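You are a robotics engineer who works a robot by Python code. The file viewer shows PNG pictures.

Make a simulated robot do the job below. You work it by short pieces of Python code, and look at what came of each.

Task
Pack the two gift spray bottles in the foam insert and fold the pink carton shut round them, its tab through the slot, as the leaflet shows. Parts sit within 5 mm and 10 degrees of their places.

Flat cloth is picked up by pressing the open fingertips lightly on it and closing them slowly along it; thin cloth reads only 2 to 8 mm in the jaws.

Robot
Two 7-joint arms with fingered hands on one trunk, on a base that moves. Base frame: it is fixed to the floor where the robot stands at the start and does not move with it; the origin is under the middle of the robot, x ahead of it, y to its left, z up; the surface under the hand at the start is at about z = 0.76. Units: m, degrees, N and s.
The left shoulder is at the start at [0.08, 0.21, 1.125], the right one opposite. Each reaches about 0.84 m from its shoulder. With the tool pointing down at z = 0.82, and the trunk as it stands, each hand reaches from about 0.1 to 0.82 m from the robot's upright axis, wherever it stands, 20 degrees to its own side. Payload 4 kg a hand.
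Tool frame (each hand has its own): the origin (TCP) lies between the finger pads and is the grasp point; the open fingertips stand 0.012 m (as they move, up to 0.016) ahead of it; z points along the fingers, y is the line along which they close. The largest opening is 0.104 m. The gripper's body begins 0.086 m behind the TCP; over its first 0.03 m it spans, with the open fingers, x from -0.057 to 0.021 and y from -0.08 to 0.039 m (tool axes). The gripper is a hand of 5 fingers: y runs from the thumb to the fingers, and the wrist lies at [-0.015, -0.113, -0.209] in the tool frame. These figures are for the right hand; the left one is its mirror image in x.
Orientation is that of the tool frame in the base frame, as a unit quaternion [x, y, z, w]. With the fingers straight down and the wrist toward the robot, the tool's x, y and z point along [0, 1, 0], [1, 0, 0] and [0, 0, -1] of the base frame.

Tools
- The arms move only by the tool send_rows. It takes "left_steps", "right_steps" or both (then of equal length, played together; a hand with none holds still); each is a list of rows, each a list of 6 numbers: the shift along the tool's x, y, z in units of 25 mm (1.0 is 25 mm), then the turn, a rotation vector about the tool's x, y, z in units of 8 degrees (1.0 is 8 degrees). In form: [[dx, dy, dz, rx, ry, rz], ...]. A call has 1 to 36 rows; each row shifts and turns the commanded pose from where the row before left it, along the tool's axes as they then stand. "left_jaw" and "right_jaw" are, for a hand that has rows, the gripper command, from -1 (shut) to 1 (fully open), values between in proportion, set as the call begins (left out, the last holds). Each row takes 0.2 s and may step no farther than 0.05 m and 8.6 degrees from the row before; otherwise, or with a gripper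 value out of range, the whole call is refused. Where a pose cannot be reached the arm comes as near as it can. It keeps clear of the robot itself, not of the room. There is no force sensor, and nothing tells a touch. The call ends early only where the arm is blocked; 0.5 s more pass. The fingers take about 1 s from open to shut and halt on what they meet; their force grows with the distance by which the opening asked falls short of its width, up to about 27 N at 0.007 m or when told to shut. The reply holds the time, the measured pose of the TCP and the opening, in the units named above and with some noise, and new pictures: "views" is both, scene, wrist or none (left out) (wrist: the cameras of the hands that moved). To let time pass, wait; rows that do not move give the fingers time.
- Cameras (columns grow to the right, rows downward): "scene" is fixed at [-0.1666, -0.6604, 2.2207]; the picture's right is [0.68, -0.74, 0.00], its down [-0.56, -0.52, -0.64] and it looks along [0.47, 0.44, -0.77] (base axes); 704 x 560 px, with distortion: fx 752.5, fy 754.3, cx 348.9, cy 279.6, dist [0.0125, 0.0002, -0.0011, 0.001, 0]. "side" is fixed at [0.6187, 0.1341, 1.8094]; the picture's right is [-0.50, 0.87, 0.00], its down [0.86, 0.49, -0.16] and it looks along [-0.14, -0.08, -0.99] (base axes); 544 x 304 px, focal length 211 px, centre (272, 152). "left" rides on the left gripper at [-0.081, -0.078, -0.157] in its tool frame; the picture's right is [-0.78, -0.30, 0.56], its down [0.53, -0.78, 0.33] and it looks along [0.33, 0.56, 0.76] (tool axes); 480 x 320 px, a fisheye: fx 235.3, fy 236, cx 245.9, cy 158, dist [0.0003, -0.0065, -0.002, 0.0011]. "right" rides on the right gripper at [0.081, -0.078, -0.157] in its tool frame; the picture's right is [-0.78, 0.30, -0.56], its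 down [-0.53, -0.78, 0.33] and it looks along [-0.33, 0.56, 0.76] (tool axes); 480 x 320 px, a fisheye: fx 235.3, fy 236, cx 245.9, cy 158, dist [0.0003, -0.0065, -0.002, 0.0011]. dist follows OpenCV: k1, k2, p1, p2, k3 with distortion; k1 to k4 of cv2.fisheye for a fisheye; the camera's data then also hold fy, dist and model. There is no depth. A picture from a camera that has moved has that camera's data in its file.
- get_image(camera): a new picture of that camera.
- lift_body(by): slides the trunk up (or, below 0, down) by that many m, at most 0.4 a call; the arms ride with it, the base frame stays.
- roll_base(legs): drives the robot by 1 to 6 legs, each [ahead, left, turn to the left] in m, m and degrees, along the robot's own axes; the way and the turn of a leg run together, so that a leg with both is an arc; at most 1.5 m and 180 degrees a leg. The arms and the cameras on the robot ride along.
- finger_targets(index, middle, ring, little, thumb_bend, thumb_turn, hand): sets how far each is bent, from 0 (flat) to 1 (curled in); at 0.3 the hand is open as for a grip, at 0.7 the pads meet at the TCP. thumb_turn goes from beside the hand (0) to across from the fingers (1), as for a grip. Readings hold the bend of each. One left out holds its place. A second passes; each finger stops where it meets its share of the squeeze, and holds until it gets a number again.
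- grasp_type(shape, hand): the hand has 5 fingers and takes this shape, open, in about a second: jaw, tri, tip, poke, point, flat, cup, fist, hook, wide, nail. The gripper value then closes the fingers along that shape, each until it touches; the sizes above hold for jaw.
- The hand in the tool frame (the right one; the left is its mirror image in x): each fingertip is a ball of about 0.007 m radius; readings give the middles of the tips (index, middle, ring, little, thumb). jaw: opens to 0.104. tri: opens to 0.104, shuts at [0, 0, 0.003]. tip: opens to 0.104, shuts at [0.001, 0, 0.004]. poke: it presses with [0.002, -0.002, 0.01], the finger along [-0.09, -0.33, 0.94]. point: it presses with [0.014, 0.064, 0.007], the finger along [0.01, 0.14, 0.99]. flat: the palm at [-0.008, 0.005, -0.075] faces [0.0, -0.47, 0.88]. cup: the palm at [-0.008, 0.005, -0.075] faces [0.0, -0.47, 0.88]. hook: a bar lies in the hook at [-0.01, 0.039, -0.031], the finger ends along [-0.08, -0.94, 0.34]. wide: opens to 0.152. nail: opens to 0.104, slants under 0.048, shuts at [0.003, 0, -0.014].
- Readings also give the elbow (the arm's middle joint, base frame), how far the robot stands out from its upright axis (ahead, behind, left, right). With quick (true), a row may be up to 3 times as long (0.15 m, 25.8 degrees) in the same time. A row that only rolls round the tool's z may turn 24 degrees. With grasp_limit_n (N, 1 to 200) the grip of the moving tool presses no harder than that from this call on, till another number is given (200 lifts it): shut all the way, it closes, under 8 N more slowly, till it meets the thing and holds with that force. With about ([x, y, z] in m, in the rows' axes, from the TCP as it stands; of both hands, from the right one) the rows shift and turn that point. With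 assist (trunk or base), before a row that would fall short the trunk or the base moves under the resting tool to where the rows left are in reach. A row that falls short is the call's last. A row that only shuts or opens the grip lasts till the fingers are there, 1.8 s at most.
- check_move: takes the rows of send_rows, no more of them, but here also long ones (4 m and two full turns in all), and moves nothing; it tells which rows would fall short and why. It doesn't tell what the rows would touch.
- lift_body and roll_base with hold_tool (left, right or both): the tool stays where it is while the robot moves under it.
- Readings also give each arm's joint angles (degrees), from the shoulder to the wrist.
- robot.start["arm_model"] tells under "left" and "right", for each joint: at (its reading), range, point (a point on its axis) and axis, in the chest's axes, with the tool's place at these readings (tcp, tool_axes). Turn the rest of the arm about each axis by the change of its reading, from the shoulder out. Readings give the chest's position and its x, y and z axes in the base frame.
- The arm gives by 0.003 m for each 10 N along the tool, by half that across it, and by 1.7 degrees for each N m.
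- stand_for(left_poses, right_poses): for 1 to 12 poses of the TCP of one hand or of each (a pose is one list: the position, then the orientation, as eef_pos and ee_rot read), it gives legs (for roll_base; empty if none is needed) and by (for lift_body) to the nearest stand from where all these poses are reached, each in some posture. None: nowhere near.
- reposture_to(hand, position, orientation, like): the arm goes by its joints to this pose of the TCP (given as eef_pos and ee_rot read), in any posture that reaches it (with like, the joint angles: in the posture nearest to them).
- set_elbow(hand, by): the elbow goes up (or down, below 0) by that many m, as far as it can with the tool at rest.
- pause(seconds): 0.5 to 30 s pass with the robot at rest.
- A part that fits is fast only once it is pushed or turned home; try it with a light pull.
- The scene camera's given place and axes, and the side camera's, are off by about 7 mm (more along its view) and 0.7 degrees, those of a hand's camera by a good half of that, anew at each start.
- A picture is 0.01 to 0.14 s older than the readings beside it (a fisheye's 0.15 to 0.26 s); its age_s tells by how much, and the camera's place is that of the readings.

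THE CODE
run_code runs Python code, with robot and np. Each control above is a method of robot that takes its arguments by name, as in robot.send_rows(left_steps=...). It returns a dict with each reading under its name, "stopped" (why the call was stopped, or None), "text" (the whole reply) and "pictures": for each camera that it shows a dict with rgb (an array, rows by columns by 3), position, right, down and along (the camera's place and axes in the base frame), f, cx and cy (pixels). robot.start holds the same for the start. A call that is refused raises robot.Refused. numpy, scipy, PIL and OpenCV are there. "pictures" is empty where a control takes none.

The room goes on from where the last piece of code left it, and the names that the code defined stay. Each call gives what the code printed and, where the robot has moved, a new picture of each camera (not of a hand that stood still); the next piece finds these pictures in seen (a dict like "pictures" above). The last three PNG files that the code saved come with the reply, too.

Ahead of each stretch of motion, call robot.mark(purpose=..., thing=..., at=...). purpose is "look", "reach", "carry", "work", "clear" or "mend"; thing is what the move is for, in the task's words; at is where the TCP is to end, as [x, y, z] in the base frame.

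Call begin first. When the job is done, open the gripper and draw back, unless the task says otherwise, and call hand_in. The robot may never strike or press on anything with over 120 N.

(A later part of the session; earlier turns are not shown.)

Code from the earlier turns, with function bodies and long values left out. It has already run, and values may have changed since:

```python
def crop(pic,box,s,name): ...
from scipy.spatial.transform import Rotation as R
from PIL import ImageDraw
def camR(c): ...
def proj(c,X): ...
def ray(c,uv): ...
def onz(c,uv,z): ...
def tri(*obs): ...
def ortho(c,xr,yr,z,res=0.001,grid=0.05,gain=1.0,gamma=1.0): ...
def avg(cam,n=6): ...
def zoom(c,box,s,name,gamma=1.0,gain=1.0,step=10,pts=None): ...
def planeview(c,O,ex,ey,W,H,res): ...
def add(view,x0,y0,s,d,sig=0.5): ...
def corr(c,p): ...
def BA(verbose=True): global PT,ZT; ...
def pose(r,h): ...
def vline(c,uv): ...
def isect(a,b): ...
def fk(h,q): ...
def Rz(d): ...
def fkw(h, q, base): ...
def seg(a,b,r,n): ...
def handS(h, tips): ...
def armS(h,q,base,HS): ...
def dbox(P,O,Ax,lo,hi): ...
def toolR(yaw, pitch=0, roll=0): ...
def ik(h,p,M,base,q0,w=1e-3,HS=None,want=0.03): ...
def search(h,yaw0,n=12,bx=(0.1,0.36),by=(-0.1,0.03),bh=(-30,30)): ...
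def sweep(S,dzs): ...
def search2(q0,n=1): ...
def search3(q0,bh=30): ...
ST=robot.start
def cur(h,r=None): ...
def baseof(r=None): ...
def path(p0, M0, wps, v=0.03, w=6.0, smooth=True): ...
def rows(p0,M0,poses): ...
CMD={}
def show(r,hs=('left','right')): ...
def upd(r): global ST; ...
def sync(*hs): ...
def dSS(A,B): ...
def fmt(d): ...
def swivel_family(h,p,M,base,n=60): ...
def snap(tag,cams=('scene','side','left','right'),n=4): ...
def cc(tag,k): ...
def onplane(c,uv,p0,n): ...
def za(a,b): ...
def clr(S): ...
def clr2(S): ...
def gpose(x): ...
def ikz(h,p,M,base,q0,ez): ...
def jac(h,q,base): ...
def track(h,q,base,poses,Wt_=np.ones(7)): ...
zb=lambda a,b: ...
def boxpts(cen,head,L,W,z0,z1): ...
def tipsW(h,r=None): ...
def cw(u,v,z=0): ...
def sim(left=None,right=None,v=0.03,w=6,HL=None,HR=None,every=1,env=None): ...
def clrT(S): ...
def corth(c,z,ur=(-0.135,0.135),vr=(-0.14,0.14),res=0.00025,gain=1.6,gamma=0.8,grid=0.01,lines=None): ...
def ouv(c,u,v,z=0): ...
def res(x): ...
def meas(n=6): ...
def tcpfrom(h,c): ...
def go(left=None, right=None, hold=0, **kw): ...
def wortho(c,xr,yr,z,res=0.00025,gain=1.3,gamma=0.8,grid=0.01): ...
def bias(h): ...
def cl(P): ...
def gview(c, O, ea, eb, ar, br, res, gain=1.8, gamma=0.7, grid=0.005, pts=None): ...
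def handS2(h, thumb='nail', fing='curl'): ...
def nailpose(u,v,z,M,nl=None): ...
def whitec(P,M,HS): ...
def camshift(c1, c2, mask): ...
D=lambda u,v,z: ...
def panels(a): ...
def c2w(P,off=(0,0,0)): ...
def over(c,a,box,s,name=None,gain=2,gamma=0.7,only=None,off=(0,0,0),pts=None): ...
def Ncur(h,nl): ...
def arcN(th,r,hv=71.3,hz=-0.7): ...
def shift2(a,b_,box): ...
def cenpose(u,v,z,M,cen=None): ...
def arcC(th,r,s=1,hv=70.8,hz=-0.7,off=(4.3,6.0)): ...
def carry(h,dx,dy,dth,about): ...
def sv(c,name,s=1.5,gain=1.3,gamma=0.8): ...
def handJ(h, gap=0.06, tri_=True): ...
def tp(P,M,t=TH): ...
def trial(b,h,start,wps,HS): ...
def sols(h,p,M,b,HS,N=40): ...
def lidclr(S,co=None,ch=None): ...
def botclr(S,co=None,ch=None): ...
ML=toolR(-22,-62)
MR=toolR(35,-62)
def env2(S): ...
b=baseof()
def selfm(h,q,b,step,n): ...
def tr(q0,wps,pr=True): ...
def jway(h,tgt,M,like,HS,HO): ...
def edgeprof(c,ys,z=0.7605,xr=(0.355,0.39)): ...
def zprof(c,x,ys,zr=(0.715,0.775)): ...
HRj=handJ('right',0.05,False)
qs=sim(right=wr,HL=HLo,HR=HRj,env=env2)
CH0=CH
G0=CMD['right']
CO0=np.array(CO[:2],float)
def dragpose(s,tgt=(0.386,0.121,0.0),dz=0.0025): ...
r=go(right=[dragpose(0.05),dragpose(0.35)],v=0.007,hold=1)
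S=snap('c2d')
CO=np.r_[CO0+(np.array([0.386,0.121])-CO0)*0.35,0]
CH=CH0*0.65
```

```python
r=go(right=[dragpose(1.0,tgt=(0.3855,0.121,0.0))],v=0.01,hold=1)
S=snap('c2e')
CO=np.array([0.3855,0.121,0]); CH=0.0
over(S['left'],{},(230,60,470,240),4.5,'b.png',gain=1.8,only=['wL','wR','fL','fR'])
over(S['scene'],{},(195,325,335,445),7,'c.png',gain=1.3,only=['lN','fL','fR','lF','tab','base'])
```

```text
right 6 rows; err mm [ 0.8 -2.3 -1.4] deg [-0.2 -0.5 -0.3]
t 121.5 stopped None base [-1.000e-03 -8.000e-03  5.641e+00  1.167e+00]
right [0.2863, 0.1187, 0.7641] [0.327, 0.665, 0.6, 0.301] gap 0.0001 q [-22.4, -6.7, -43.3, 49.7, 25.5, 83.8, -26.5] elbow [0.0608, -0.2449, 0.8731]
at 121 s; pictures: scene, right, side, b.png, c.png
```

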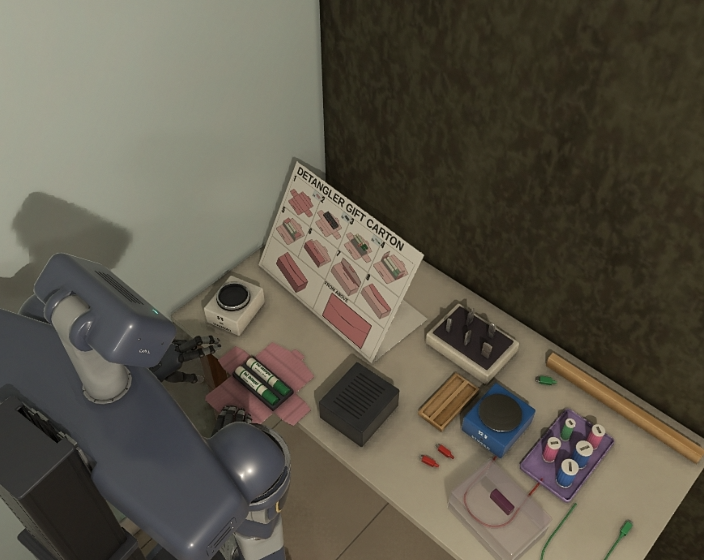

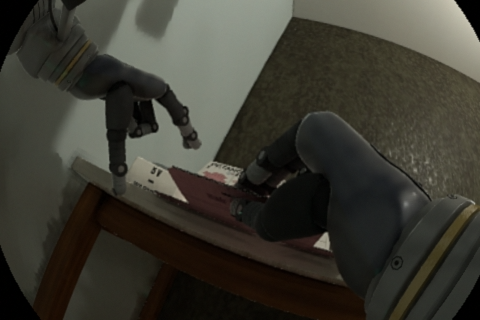

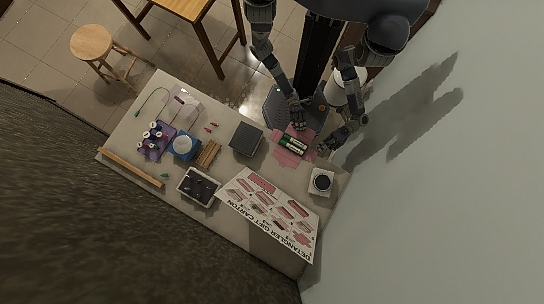

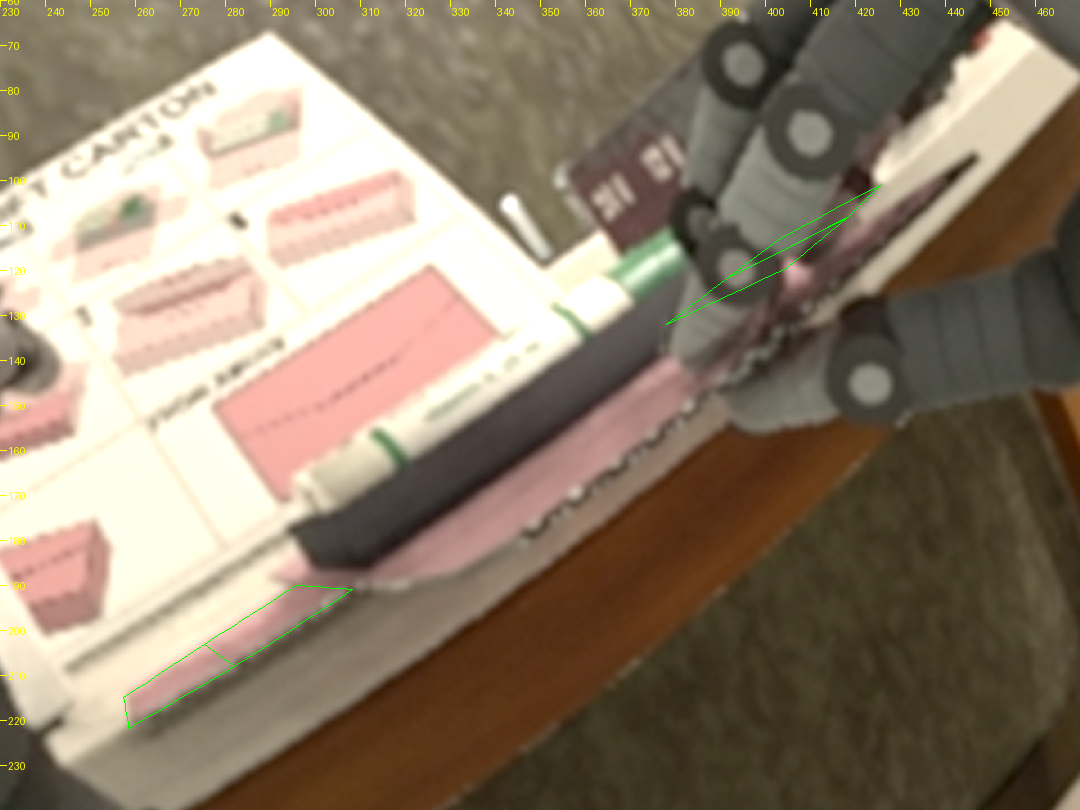

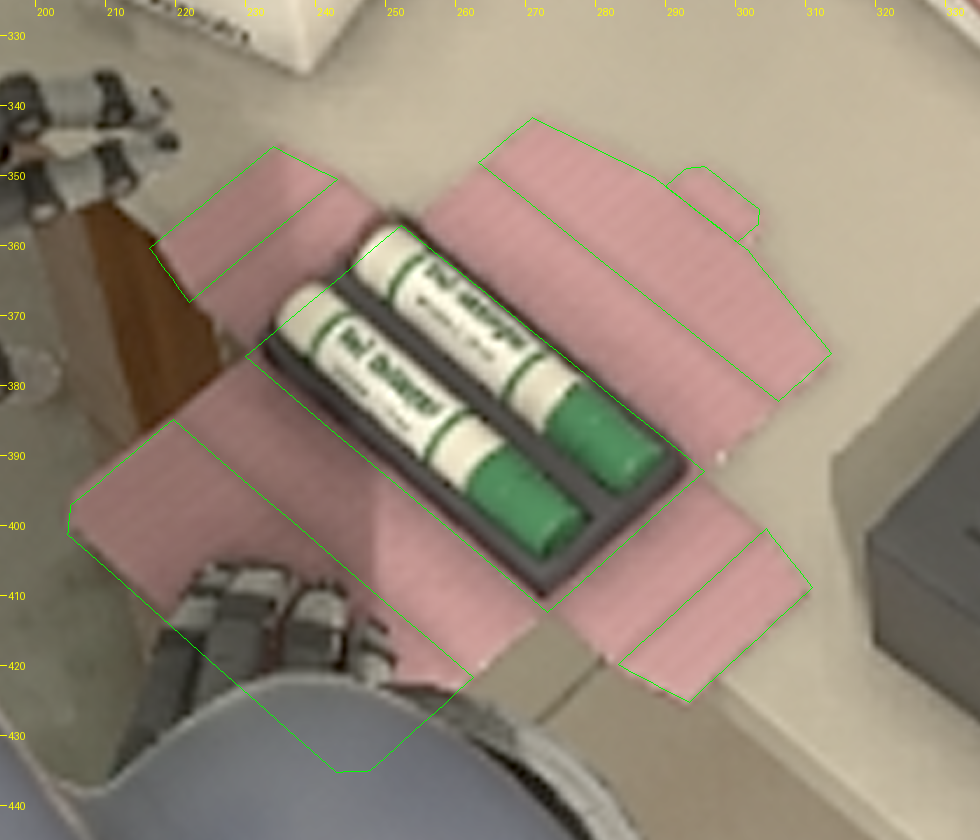

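```python
def flapclr(S):
    return (dbox(S[:,:3],np.array([CO[0],CO[1],ZT]),Rz(CH).T,(-0.0333,-0.128,-0.002),(0.0333,0.128,0.0))-S[:,3]).min()
def env2(S):
    d=clrT(S); d['lid']=lidclr(S); d['bot']=botclr(S); d['flap']=flapclr(S); return d
TH=np.array([0,-0.0375,0.003])
def thp(u,v,z,M,t=None): return (cw(u/1000,v/1000,z/1000)-M@(TH if t is None else t),M)
pR,MRc=CMD['right']
wr=[(pR+[-0.003,-0.001,-0.001],MRc,0.001),(np.array([0.268,0.09,0.764]),toolR(37,-84)),(np.array([0.268,0.025,0.767]),toolR(35,-80)),thp(-62,-117,-17,toolR(35,-66)),thp(-27,-116,-13,MR)+(0.012,)]
wl=[thp(-60,122,-16,ML),thp(-27,115,-13,ML)+(0.012,)]
HRj=handJ('right',0.06,False); HLj=handJ('left',0.06,True)
qs=sim(left=wl,right=wr,HL=HLj,HR=HRj,env=env2)
for q in qs['right']:
    print({k:round(float(x),3) for k,x in env2(armS('right',q,b,HRj)).items() if x<0.02})
go(left=wl,right=wr,check=True);
```

```text
left q [  23.  -20.   13.   84.  115.  -71. -121.] err 0.0 elbow [-0.05   0.146  0.893] {'wy': 0.051, 'white': 0.044, 'table': 0.005, 'lid': 0.036, 'bot': 0.029, 'flap': 0.001}
right q [-34. -28.  -0.  88.   8.  38.  -7.] err 0.0 elbow [-0.024 -0.31   0.911] {'power': 0.015, 'table': 0.005, 'lid': -0.003, 'bot': 0.026, 'flap': 0.0}
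16 rows; between arms 0.093 at end 0.167
{'lid': -0.003}
{'lid': -0.003}
{'lid': -0.002}
{'lid': -0.001}
{'lid': 0.01}
{}
{}
{}
{}
{}
{}
{}
{'flap': 0.015}
{'table': 0.017, 'flap': 0.008}
{'power': 0.017, 'table': 0.009, 'flap': 0.004}
{'power': 0.015, 'table': 0.005, 'flap': 0.001}
16 rows every row is in reach
left fingertips at the last pose, as now bent (base frame): [[0.397, 0.21, 0.834], [0.405, 0.226, 0.835], [0.333, 0.272, 0.803], [0.331, 0.285, 0.807], [0.348, 0.239, 0.731]]
right fingertips at the last pose, as now bent (base frame): [[0.372, 0.02, 0.785], [0.381, 0.006, 0.786], [0.388, -0.009, 0.786], [0.387, -0.028, 0.791], [0.37, 0.012, 0.775]]
at 121 s; pictures: scene, side
```

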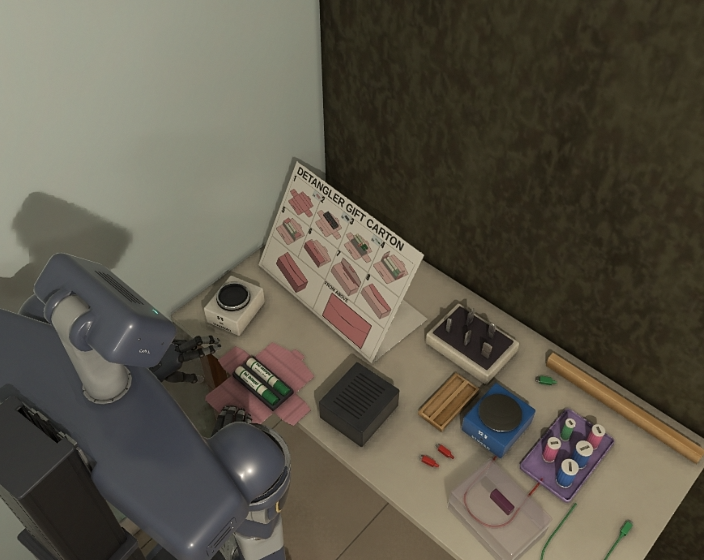

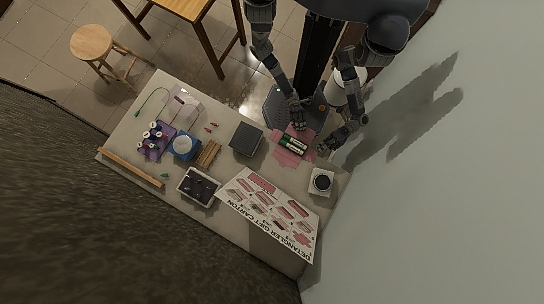

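```python
wr=[(pR,MRc),(pR,MRc),(pR+[-0.004,-0.002,-0.001],MRc),(np.array([0.268,0.09,0.764]),toolR(37,-84)),(np.array([0.268,0.025,0.767]),toolR(35,-80)),thp(-62,-117,-19,toolR(35,-66)),thp(-29,-116,-16,MR)+(0.012,)]
pL,MLc=CMD['left']
wl=[(pL,MLc)]*6+[thp(-60,122,-18,ML)+(0.005,),thp(-29,115,-16,ML)+(0.008,)]
robot.mark(purpose='reach',thing='end walls of the pink carton',at=list(map(float,wr[-1][0])))
J60=2*0.06/0.104-1
r=go(left=wl,right=wr,hold=2,left_jaw=J60,right_jaw=J60)
for h in('left','right'): print(h,ST[h+'_fingertips'][4],cl(tipsW(h))[4].round(1))
S=snap('c2f')
over(S['left'],{},(200,100,440,300),4,'a.png',gain=1.8,only=['wL','wR','fL','fR','lN','wN'])
over(S['right'],{},(40,100,280,300),4,'b.png',gain=1.8,only=['wL','wR','fL','fR','lN','wN'])
over(S['scene'],{},(195,325,335,445),7,'c.png',gain=1.3,only=['lN','fL','fR','lF','tab','base'])
```

```text
left 16 rows; err mm [-0.2 -0.3 -0.2] deg [-0.1  0.   0.1]
right 16 rows; err mm [ 1.1 -2.  -2.1] deg [-0.1 -0.1  0. ]
t 126.8 stopped None base [-2.000e-03 -8.000e-03  5.641e+00  1.168e+00]
left [0.3702, 0.2301, 0.7806] [0.71, 0.48, 0.288, 0.427] gap 0.0585 q [23.5, -21.1, 12.5, 84.3, 115.0, -72.1, -121.5] elbow [-0.0507, 0.1484, 0.8942]
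right [0.3699, 0.0116, 0.7787] [0.395, 0.761, 0.457, 0.239] gap 0.0579 q [-35.1, -27.8, -0.1, 87.2, 9.0, 40.1, -8.2] elbow [-0.0213, -0.3117, 0.9096]
left [-0.001, -0.038, 0.0028] [-29.9 113.9 -16.5]
right [0.0002, -0.038, 0.0033] [ -27.9 -117.9  -18.7]
at 127 s; pictures: scene, right, left, side, a.png, b.png, c.png
```

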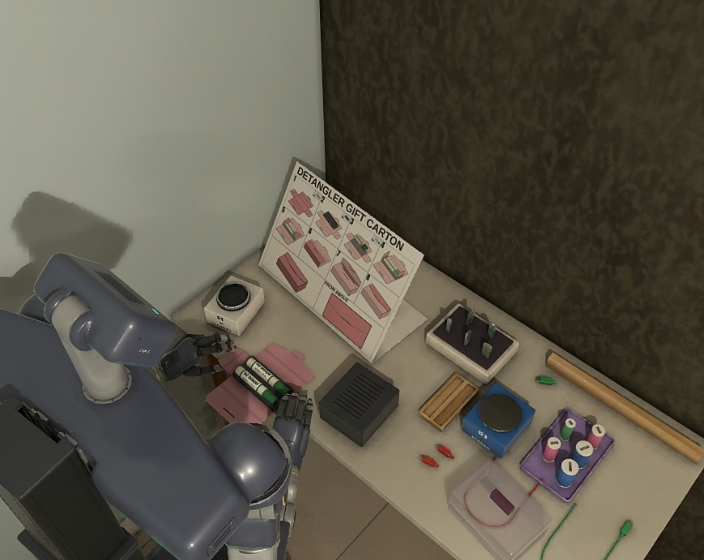

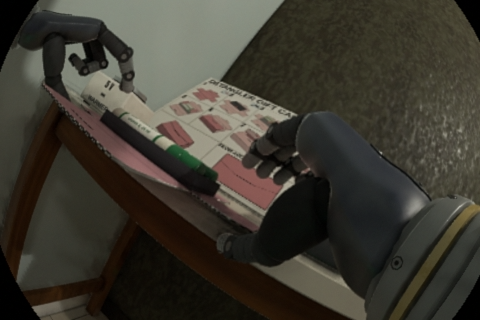

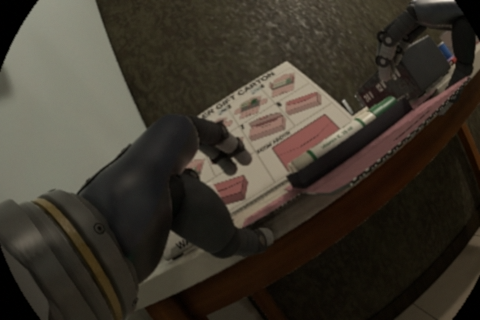

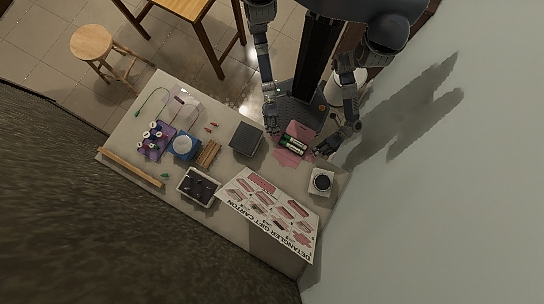

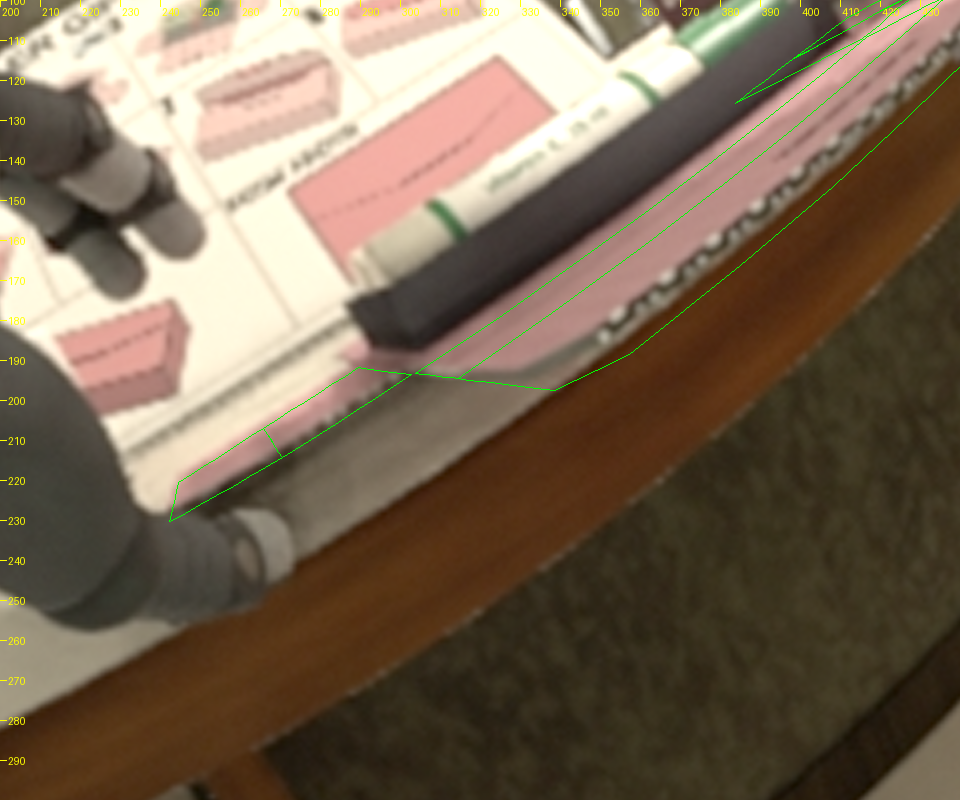

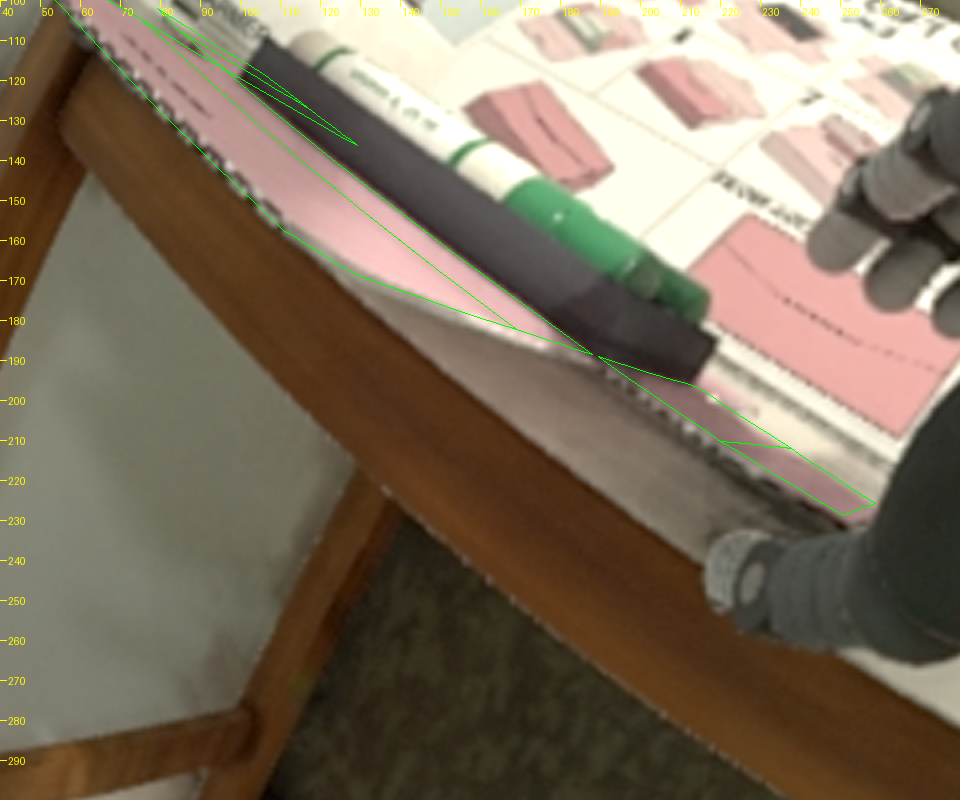

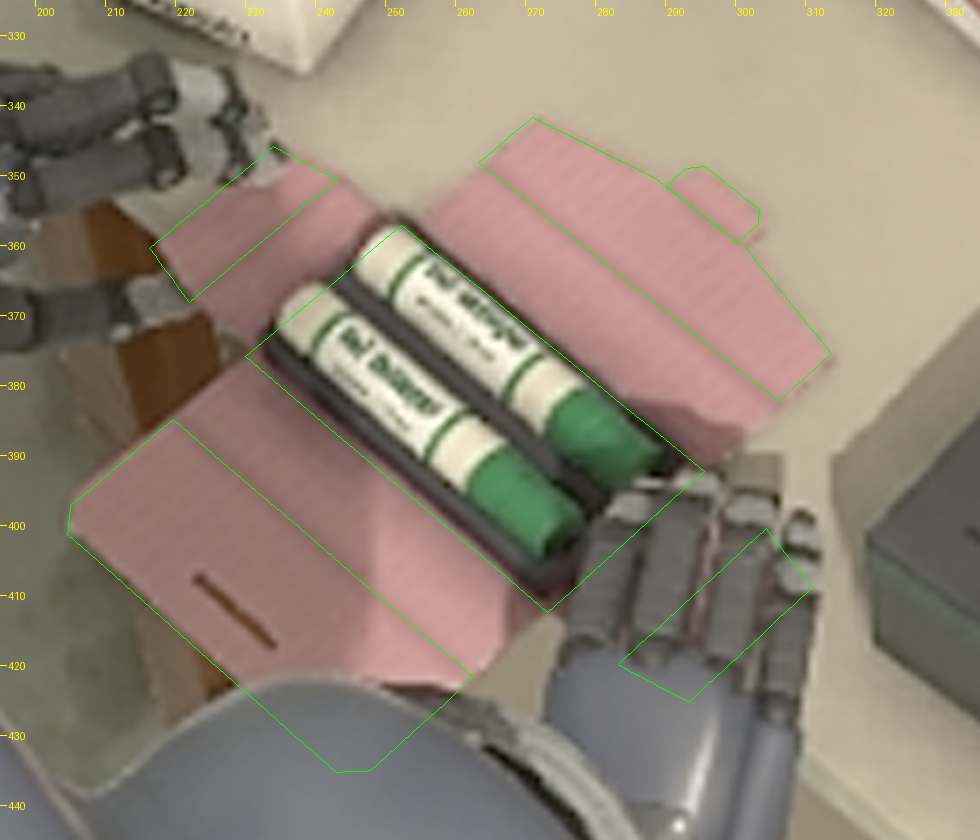

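```python
TL=np.array([-0.001,-0.038,0.003]); TR=np.array([0.0,-0.038,0.003])
BI={'left':np.array([-0.2,-0.3,-0.2])/1000,'right':np.array([1.0,-1.5,-1.5])/1000}
def endp(h,dv,z,u,M=None,v=None):
    s=1 if h=='left' else -1; M=(ML if s>0 else MR) if M is None else M
    p=cw(u/1000,(s*(71.6+dv)-0.4)/1000,z/1000)-M@(TL if s>0 else TR)-BI[h]
    return (p,M) if v is None else (p,M,v)
def wallC(th,r=44,o=8.05):
    c,s=np.cos(np.radians(th)),np.sin(np.radians(th)); return r*c+o*s,-0.7+r*s-o*c
st=[(-5,-25.5),(8,-25),(20,-22),(35,-18)]
W={h:[endp(h,*wallC(t),u) for t,u in st] for h in('left','right')}
robot.mark(purpose='work',thing='end walls of the pink carton',at=list(map(float,W['right'][-1][0])))
r=go(left=W['left'],right=W['right'],v=0.008,hold=2)
for h in('left','right'): print(h,cl(tipsW(h))[4].round(1))
S=snap('c2g')
A=dict(wL=31,fL=10,wR=31,fR=10)
over(S['left'],A,(200,100,440,300),4,'a.png',gain=1.8,only=['wL','wR','fL','fR','lN','wN'])
over(S['right'],A,(40,100,280,300),4,'b.png',gain=1.8,only=['wL','wR','fL','fR','lN','wN'])
over(S['scene'],A,(195,325,335,445),7,'c.png',gain=1.3,only=['lN','fL','fR','lF','tab','base'])
```

```text
left 9 rows; err mm [ 0.5 -1.1 -0.4] deg [-0.1  0.   0.1]
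right 9 rows; err mm [-1.6 -1.1 -1.9] deg [-0.1 -0.2 -0.1]
t 128.9 stopped None base [-1.000e-03 -8.000e-03  5.641e+00  1.168e+00]
left [0.3827, 0.2273, 0.815] [0.71, 0.48, 0.288, 0.427] gap 0.0598 q [23.0, -21.8, 11.1, 91.8, 113.4, -67.7, -115.7] elbow [-0.0576, 0.1426, 0.8953]
right [0.3773, 0.0175, 0.8148] [0.395, 0.76, 0.457, 0.24] gap 0.0587 q [-34.3, -28.8, -0.1, 95.5, 9.2, 32.8, -8.8] elbow [-0.0267, -0.3156, 0.9151]
left [-17.4 111.1  17.9]
right [ -21.6 -112.4   16.8]
at 129 s; pictures: scene, right, left, side, a.png, b.png, c.png
```

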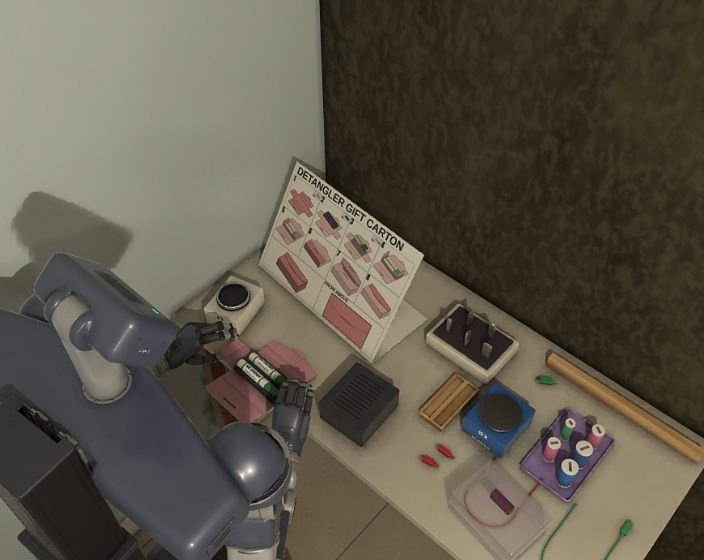

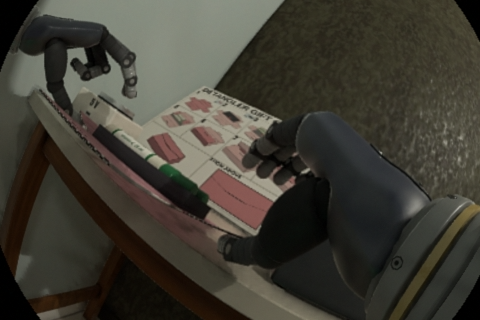

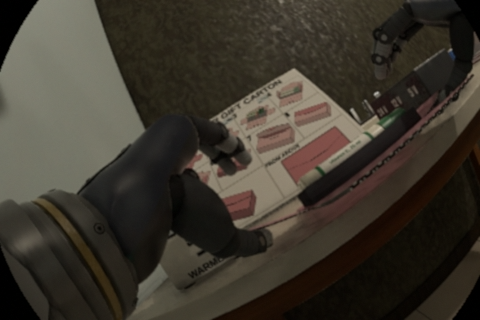

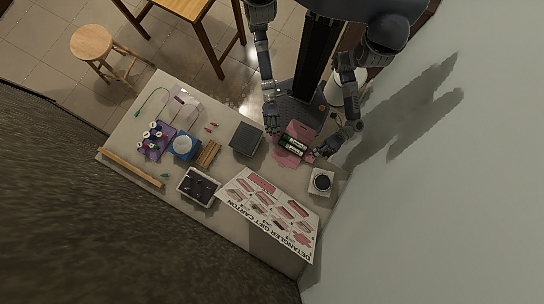

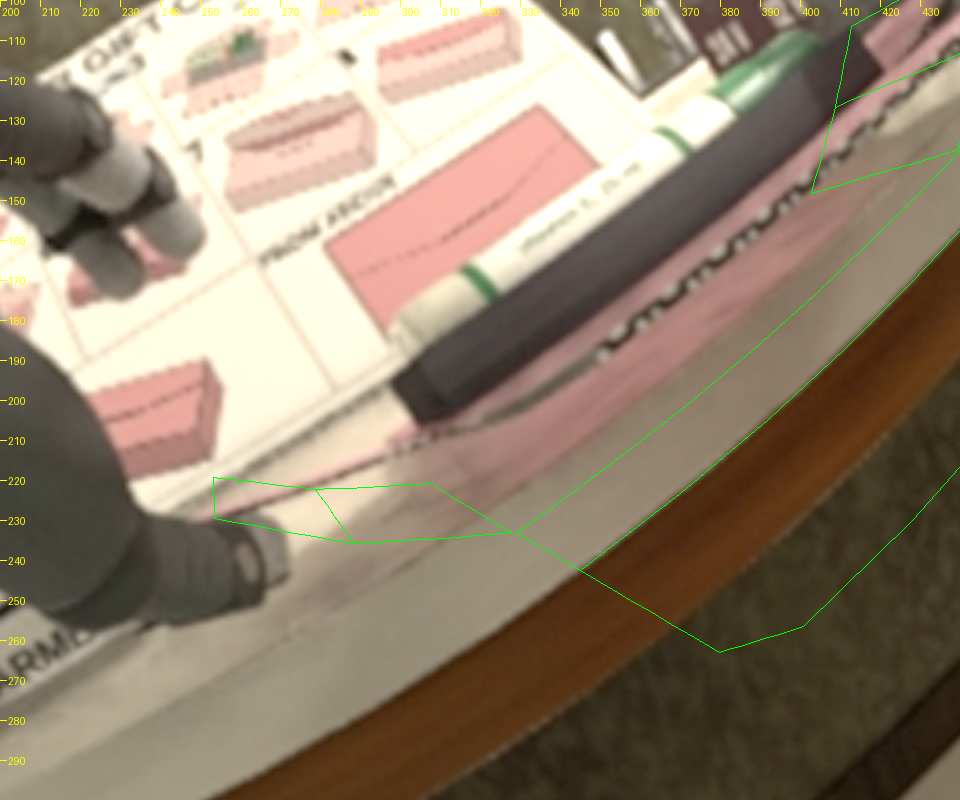

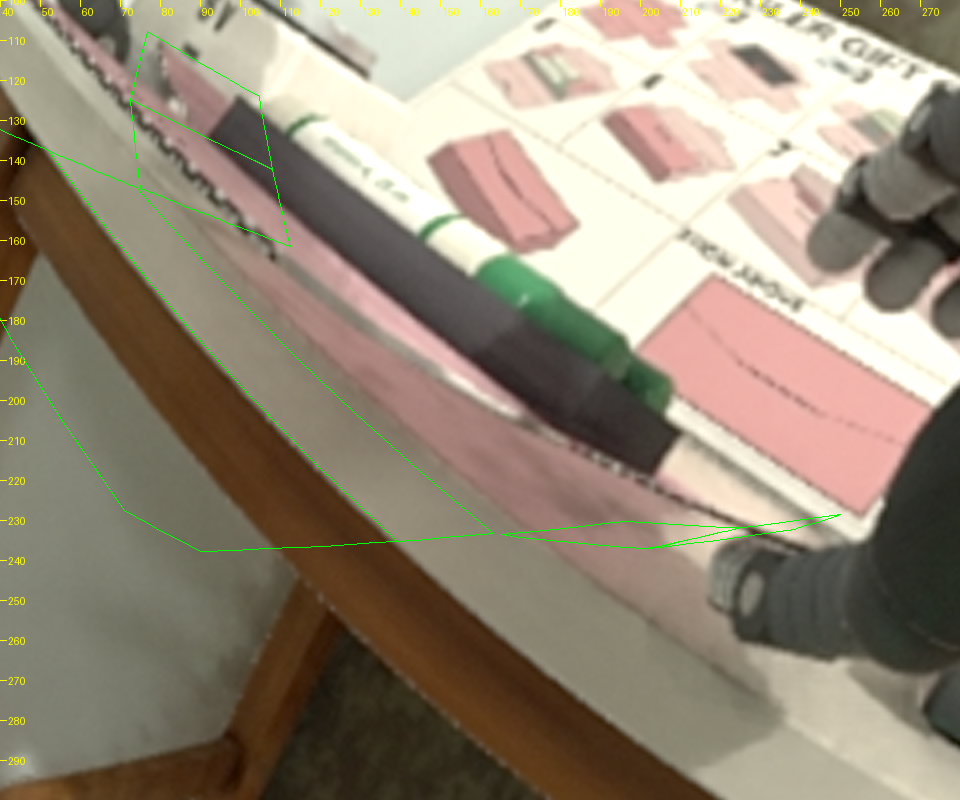

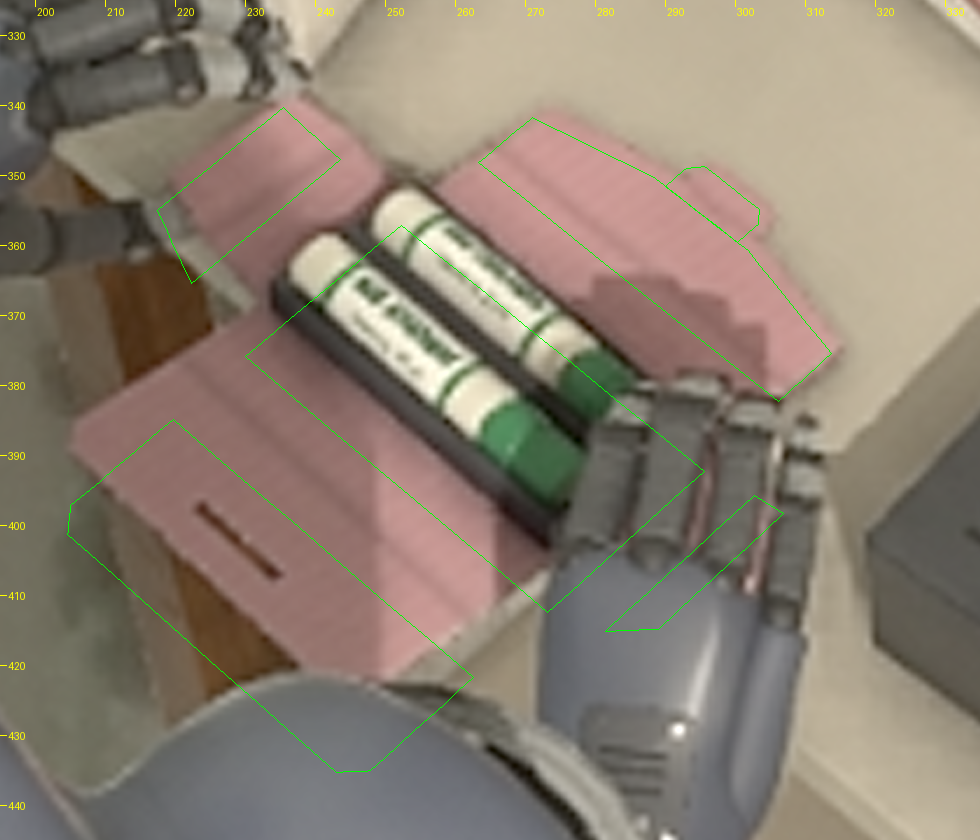

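```python
def c2w6(P,pose):  # pose: du,dv,dz (mm), yaw, pitch (about v, + = far side down), roll (about u)
    Rm=R.from_euler('ZYX',pose[3:6],degrees=True).as_matrix()
    return ((np.asarray(P)@Rm.T+pose[:3])/1000)@Rz(CH).T+[CO[0],CO[1],ZT]
def over6(c,a,pose,box,s,name=None,gain=1.8,gamma=0.7,only=None,ins=True,pts=None):
    I=zoom(c,box,s,None,gain=gain,gamma=gamma,pts=pts); Dd=ImageDraw.Draw(I); Pn=panels(a)
    if ins: Pn['ins']=np.array([[-32,-67.9,13.5],[-32,67.1,13.5],[32,67.1,13.5],[32,-67.9,13.5]])
    for k,Pg in Pn.items():
        if only and k not in only and k!='ins': continue
        Pg=np.vstack([np.linspace(p,q,8) for p,q in zip(Pg,np.roll(Pg,-1,0))]); uv=(proj(c,c2w6(Pg,np.array(pose,float)))-box[:2])*s
        Dd.line([tuple(x) for x in uv],fill=(0,255,0) if k!='ins' else (0,200,255))
    if name: I.save(name)
    return I
zoom(S['left'],(230,170,370,260),7,'a.png',gain=2,gamma=0.7)
zoom(S['right'],(110,160,250,260),7,'b.png',gain=2,gamma=0.7)
A=dict(wL=9,fL=3,wR=9,fR=3,wF=10,lF=4)
over6(S['scene'],A,(8,0,14,0,12,0),(195,325,335,445),7,'c.png',gain=1.3)
```

```text
at 129 s; pictures: a.png, b.png, c.png
```

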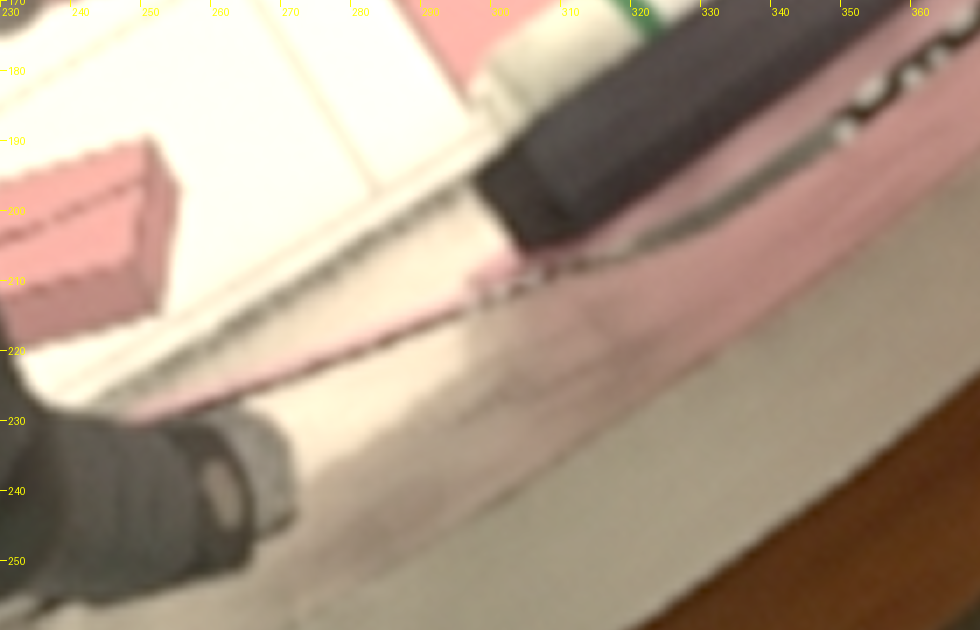

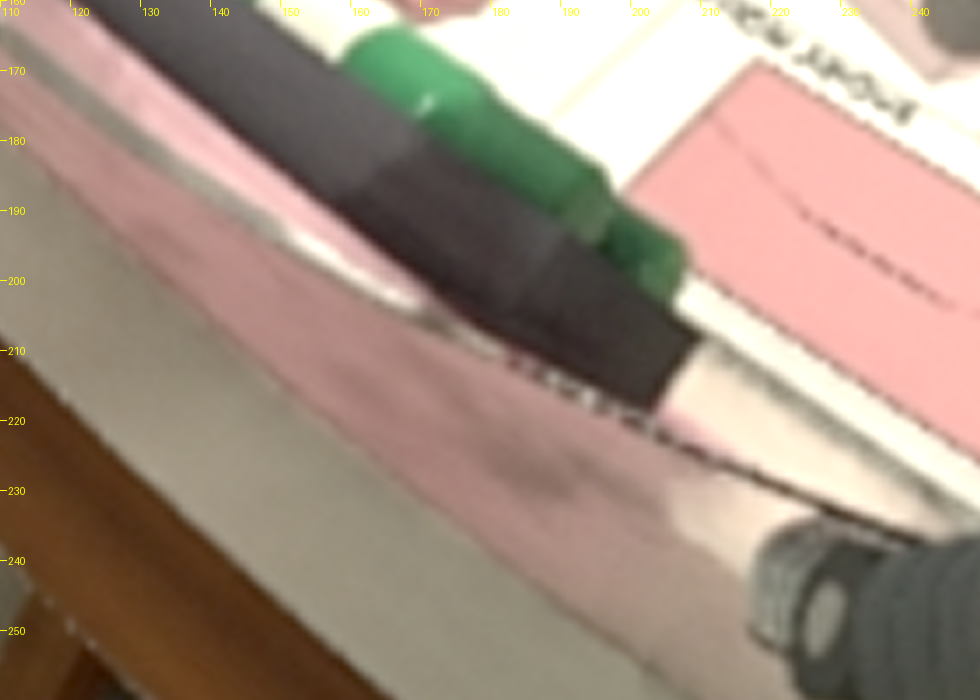

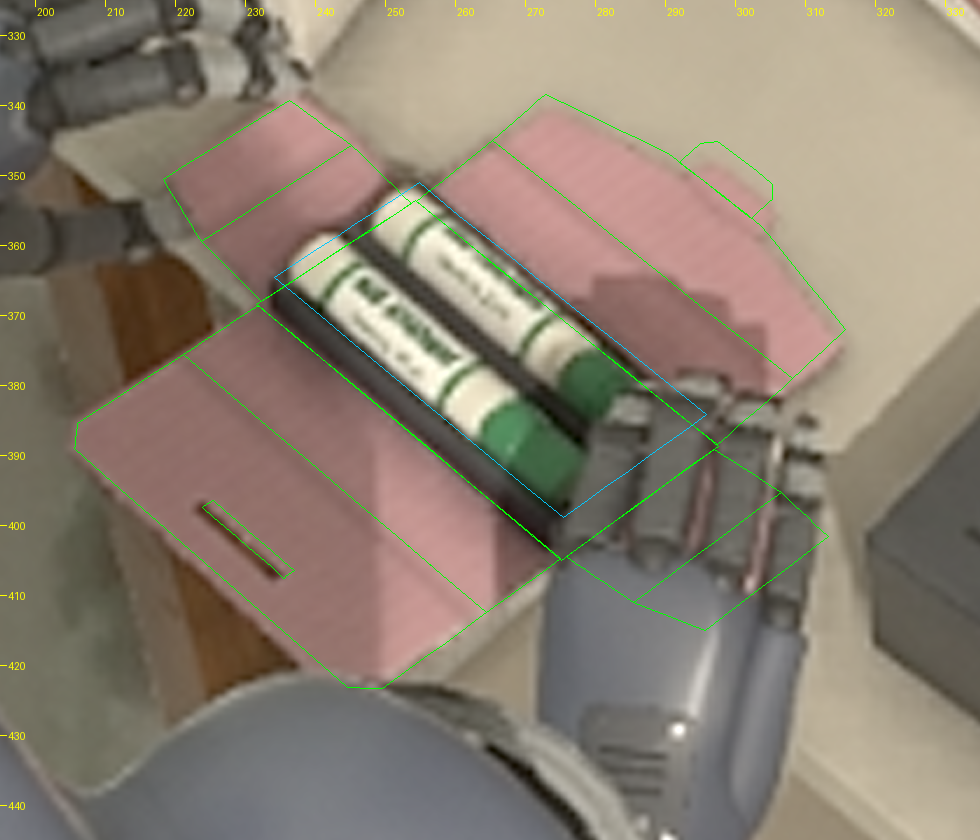

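```python
st=[(20,-22),(8,-25),(-5,-26)]
WL=[endp('left',*wallC(t),u,v=0.009) for t,u in st]; WR=[endp('right',*wallC(t),u,v=0.009) for t,u in st]
MH=toolR(35,-52)
def tpos(h,u,v,z,M,vel=None,t=None):
    t=(TL if h=='left' else TR) if t is None else t
    p=cw(u/1000,v/1000,z/1000)-M@t-BI[h]; return (p,M) if vel is None else (p,M,vel)
BI['right']=np.array([0,-1.2,-1.5])/1000
WR2=[tpos('right',-48,-119,-14,MR,0.015),tpos('right',-48,-110,18,MR),tpos('right',-15,-70,48,toolR(35,-56)),tpos('right',16,-45,42,MH)]
sim(left=WL,right=WR+WR2,HL=HLj,HR=HRj,env=env2)
robot.mark(purpose='mend',thing='pink carton',at=list(map(float,WR[-1][0])))
r=go(left=WL,right=WR,quiet=True)
robot.mark(purpose='reach',thing='gift spray bottles',at=list(map(float,WR2[-1][0])))
r=go(right=WR2,hold=2)
for h in('left','right'): print(h,cl(tipsW(h))[4].round(1))
S=snap('c2h')
over6(S['left'],{},(0,)*6,(200,60,480,280),3.6,'a.png',only=['wL','wR','fL','fR','lN','wN'])
over6(S['right'],{},(0,)*6,(60,100,340,320),3.6,'b.png',only=['wL','wR','fL','fR','lN','wN','lF','tab'])
over6(S['scene'],{},(0,)*6,(195,325,335,445),7,'c.png',gain=1.3,only=['lN','lN1','fL','fR','lF','tab','base'])
```

```text
left q [  23.  -20.   12.   84.  114.  -71. -120.] err 0.0 elbow [-0.049  0.146  0.892] {'wy': 0.056, 'white': 0.04, 'table': 0.001, 'lid': 0.036, 'bot': 0.03, 'flap': -0.008}
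right q [ -5. -17. -27. 100.  19.   5. -27.] err 0.0001 elbow [-0.006 -0.238  0.886] {'power': 0.016, 'table': 0.003, 'lid': 0.034, 'bot': 0.01, 'flap': -0.008}
15 rows; between arms 0.108 at end 0.108
left 6 rows; err mm [ 0.  -2.4  0.5] deg [-0.   0.1  0.2]
right 6 rows; err mm [-0.5 -0.3 -1.4] deg [-0.1 -0.1  0. ]
right 11 rows; err mm [ 2.2 -2.1 -0.6] deg [ 0.2 -0.3 -0.3]
t 133.0 stopped None base [-0.    -0.008  5.641  1.166]
right [0.4209, 0.0872, 0.837] [0.416, 0.795, 0.391, 0.205] gap 0.0601 q [-7.3, -17.6, -24.9, 100.0, 19.8, 6.2, -27.0] elbow [-0.0023, -0.2411, 0.8855]
left [-25.8 112.5 -11.6]
right [ 17.9 -45.7  42.8]
at 133 s; pictures: scene, right, left, side, a.png, b.png, c.png
```

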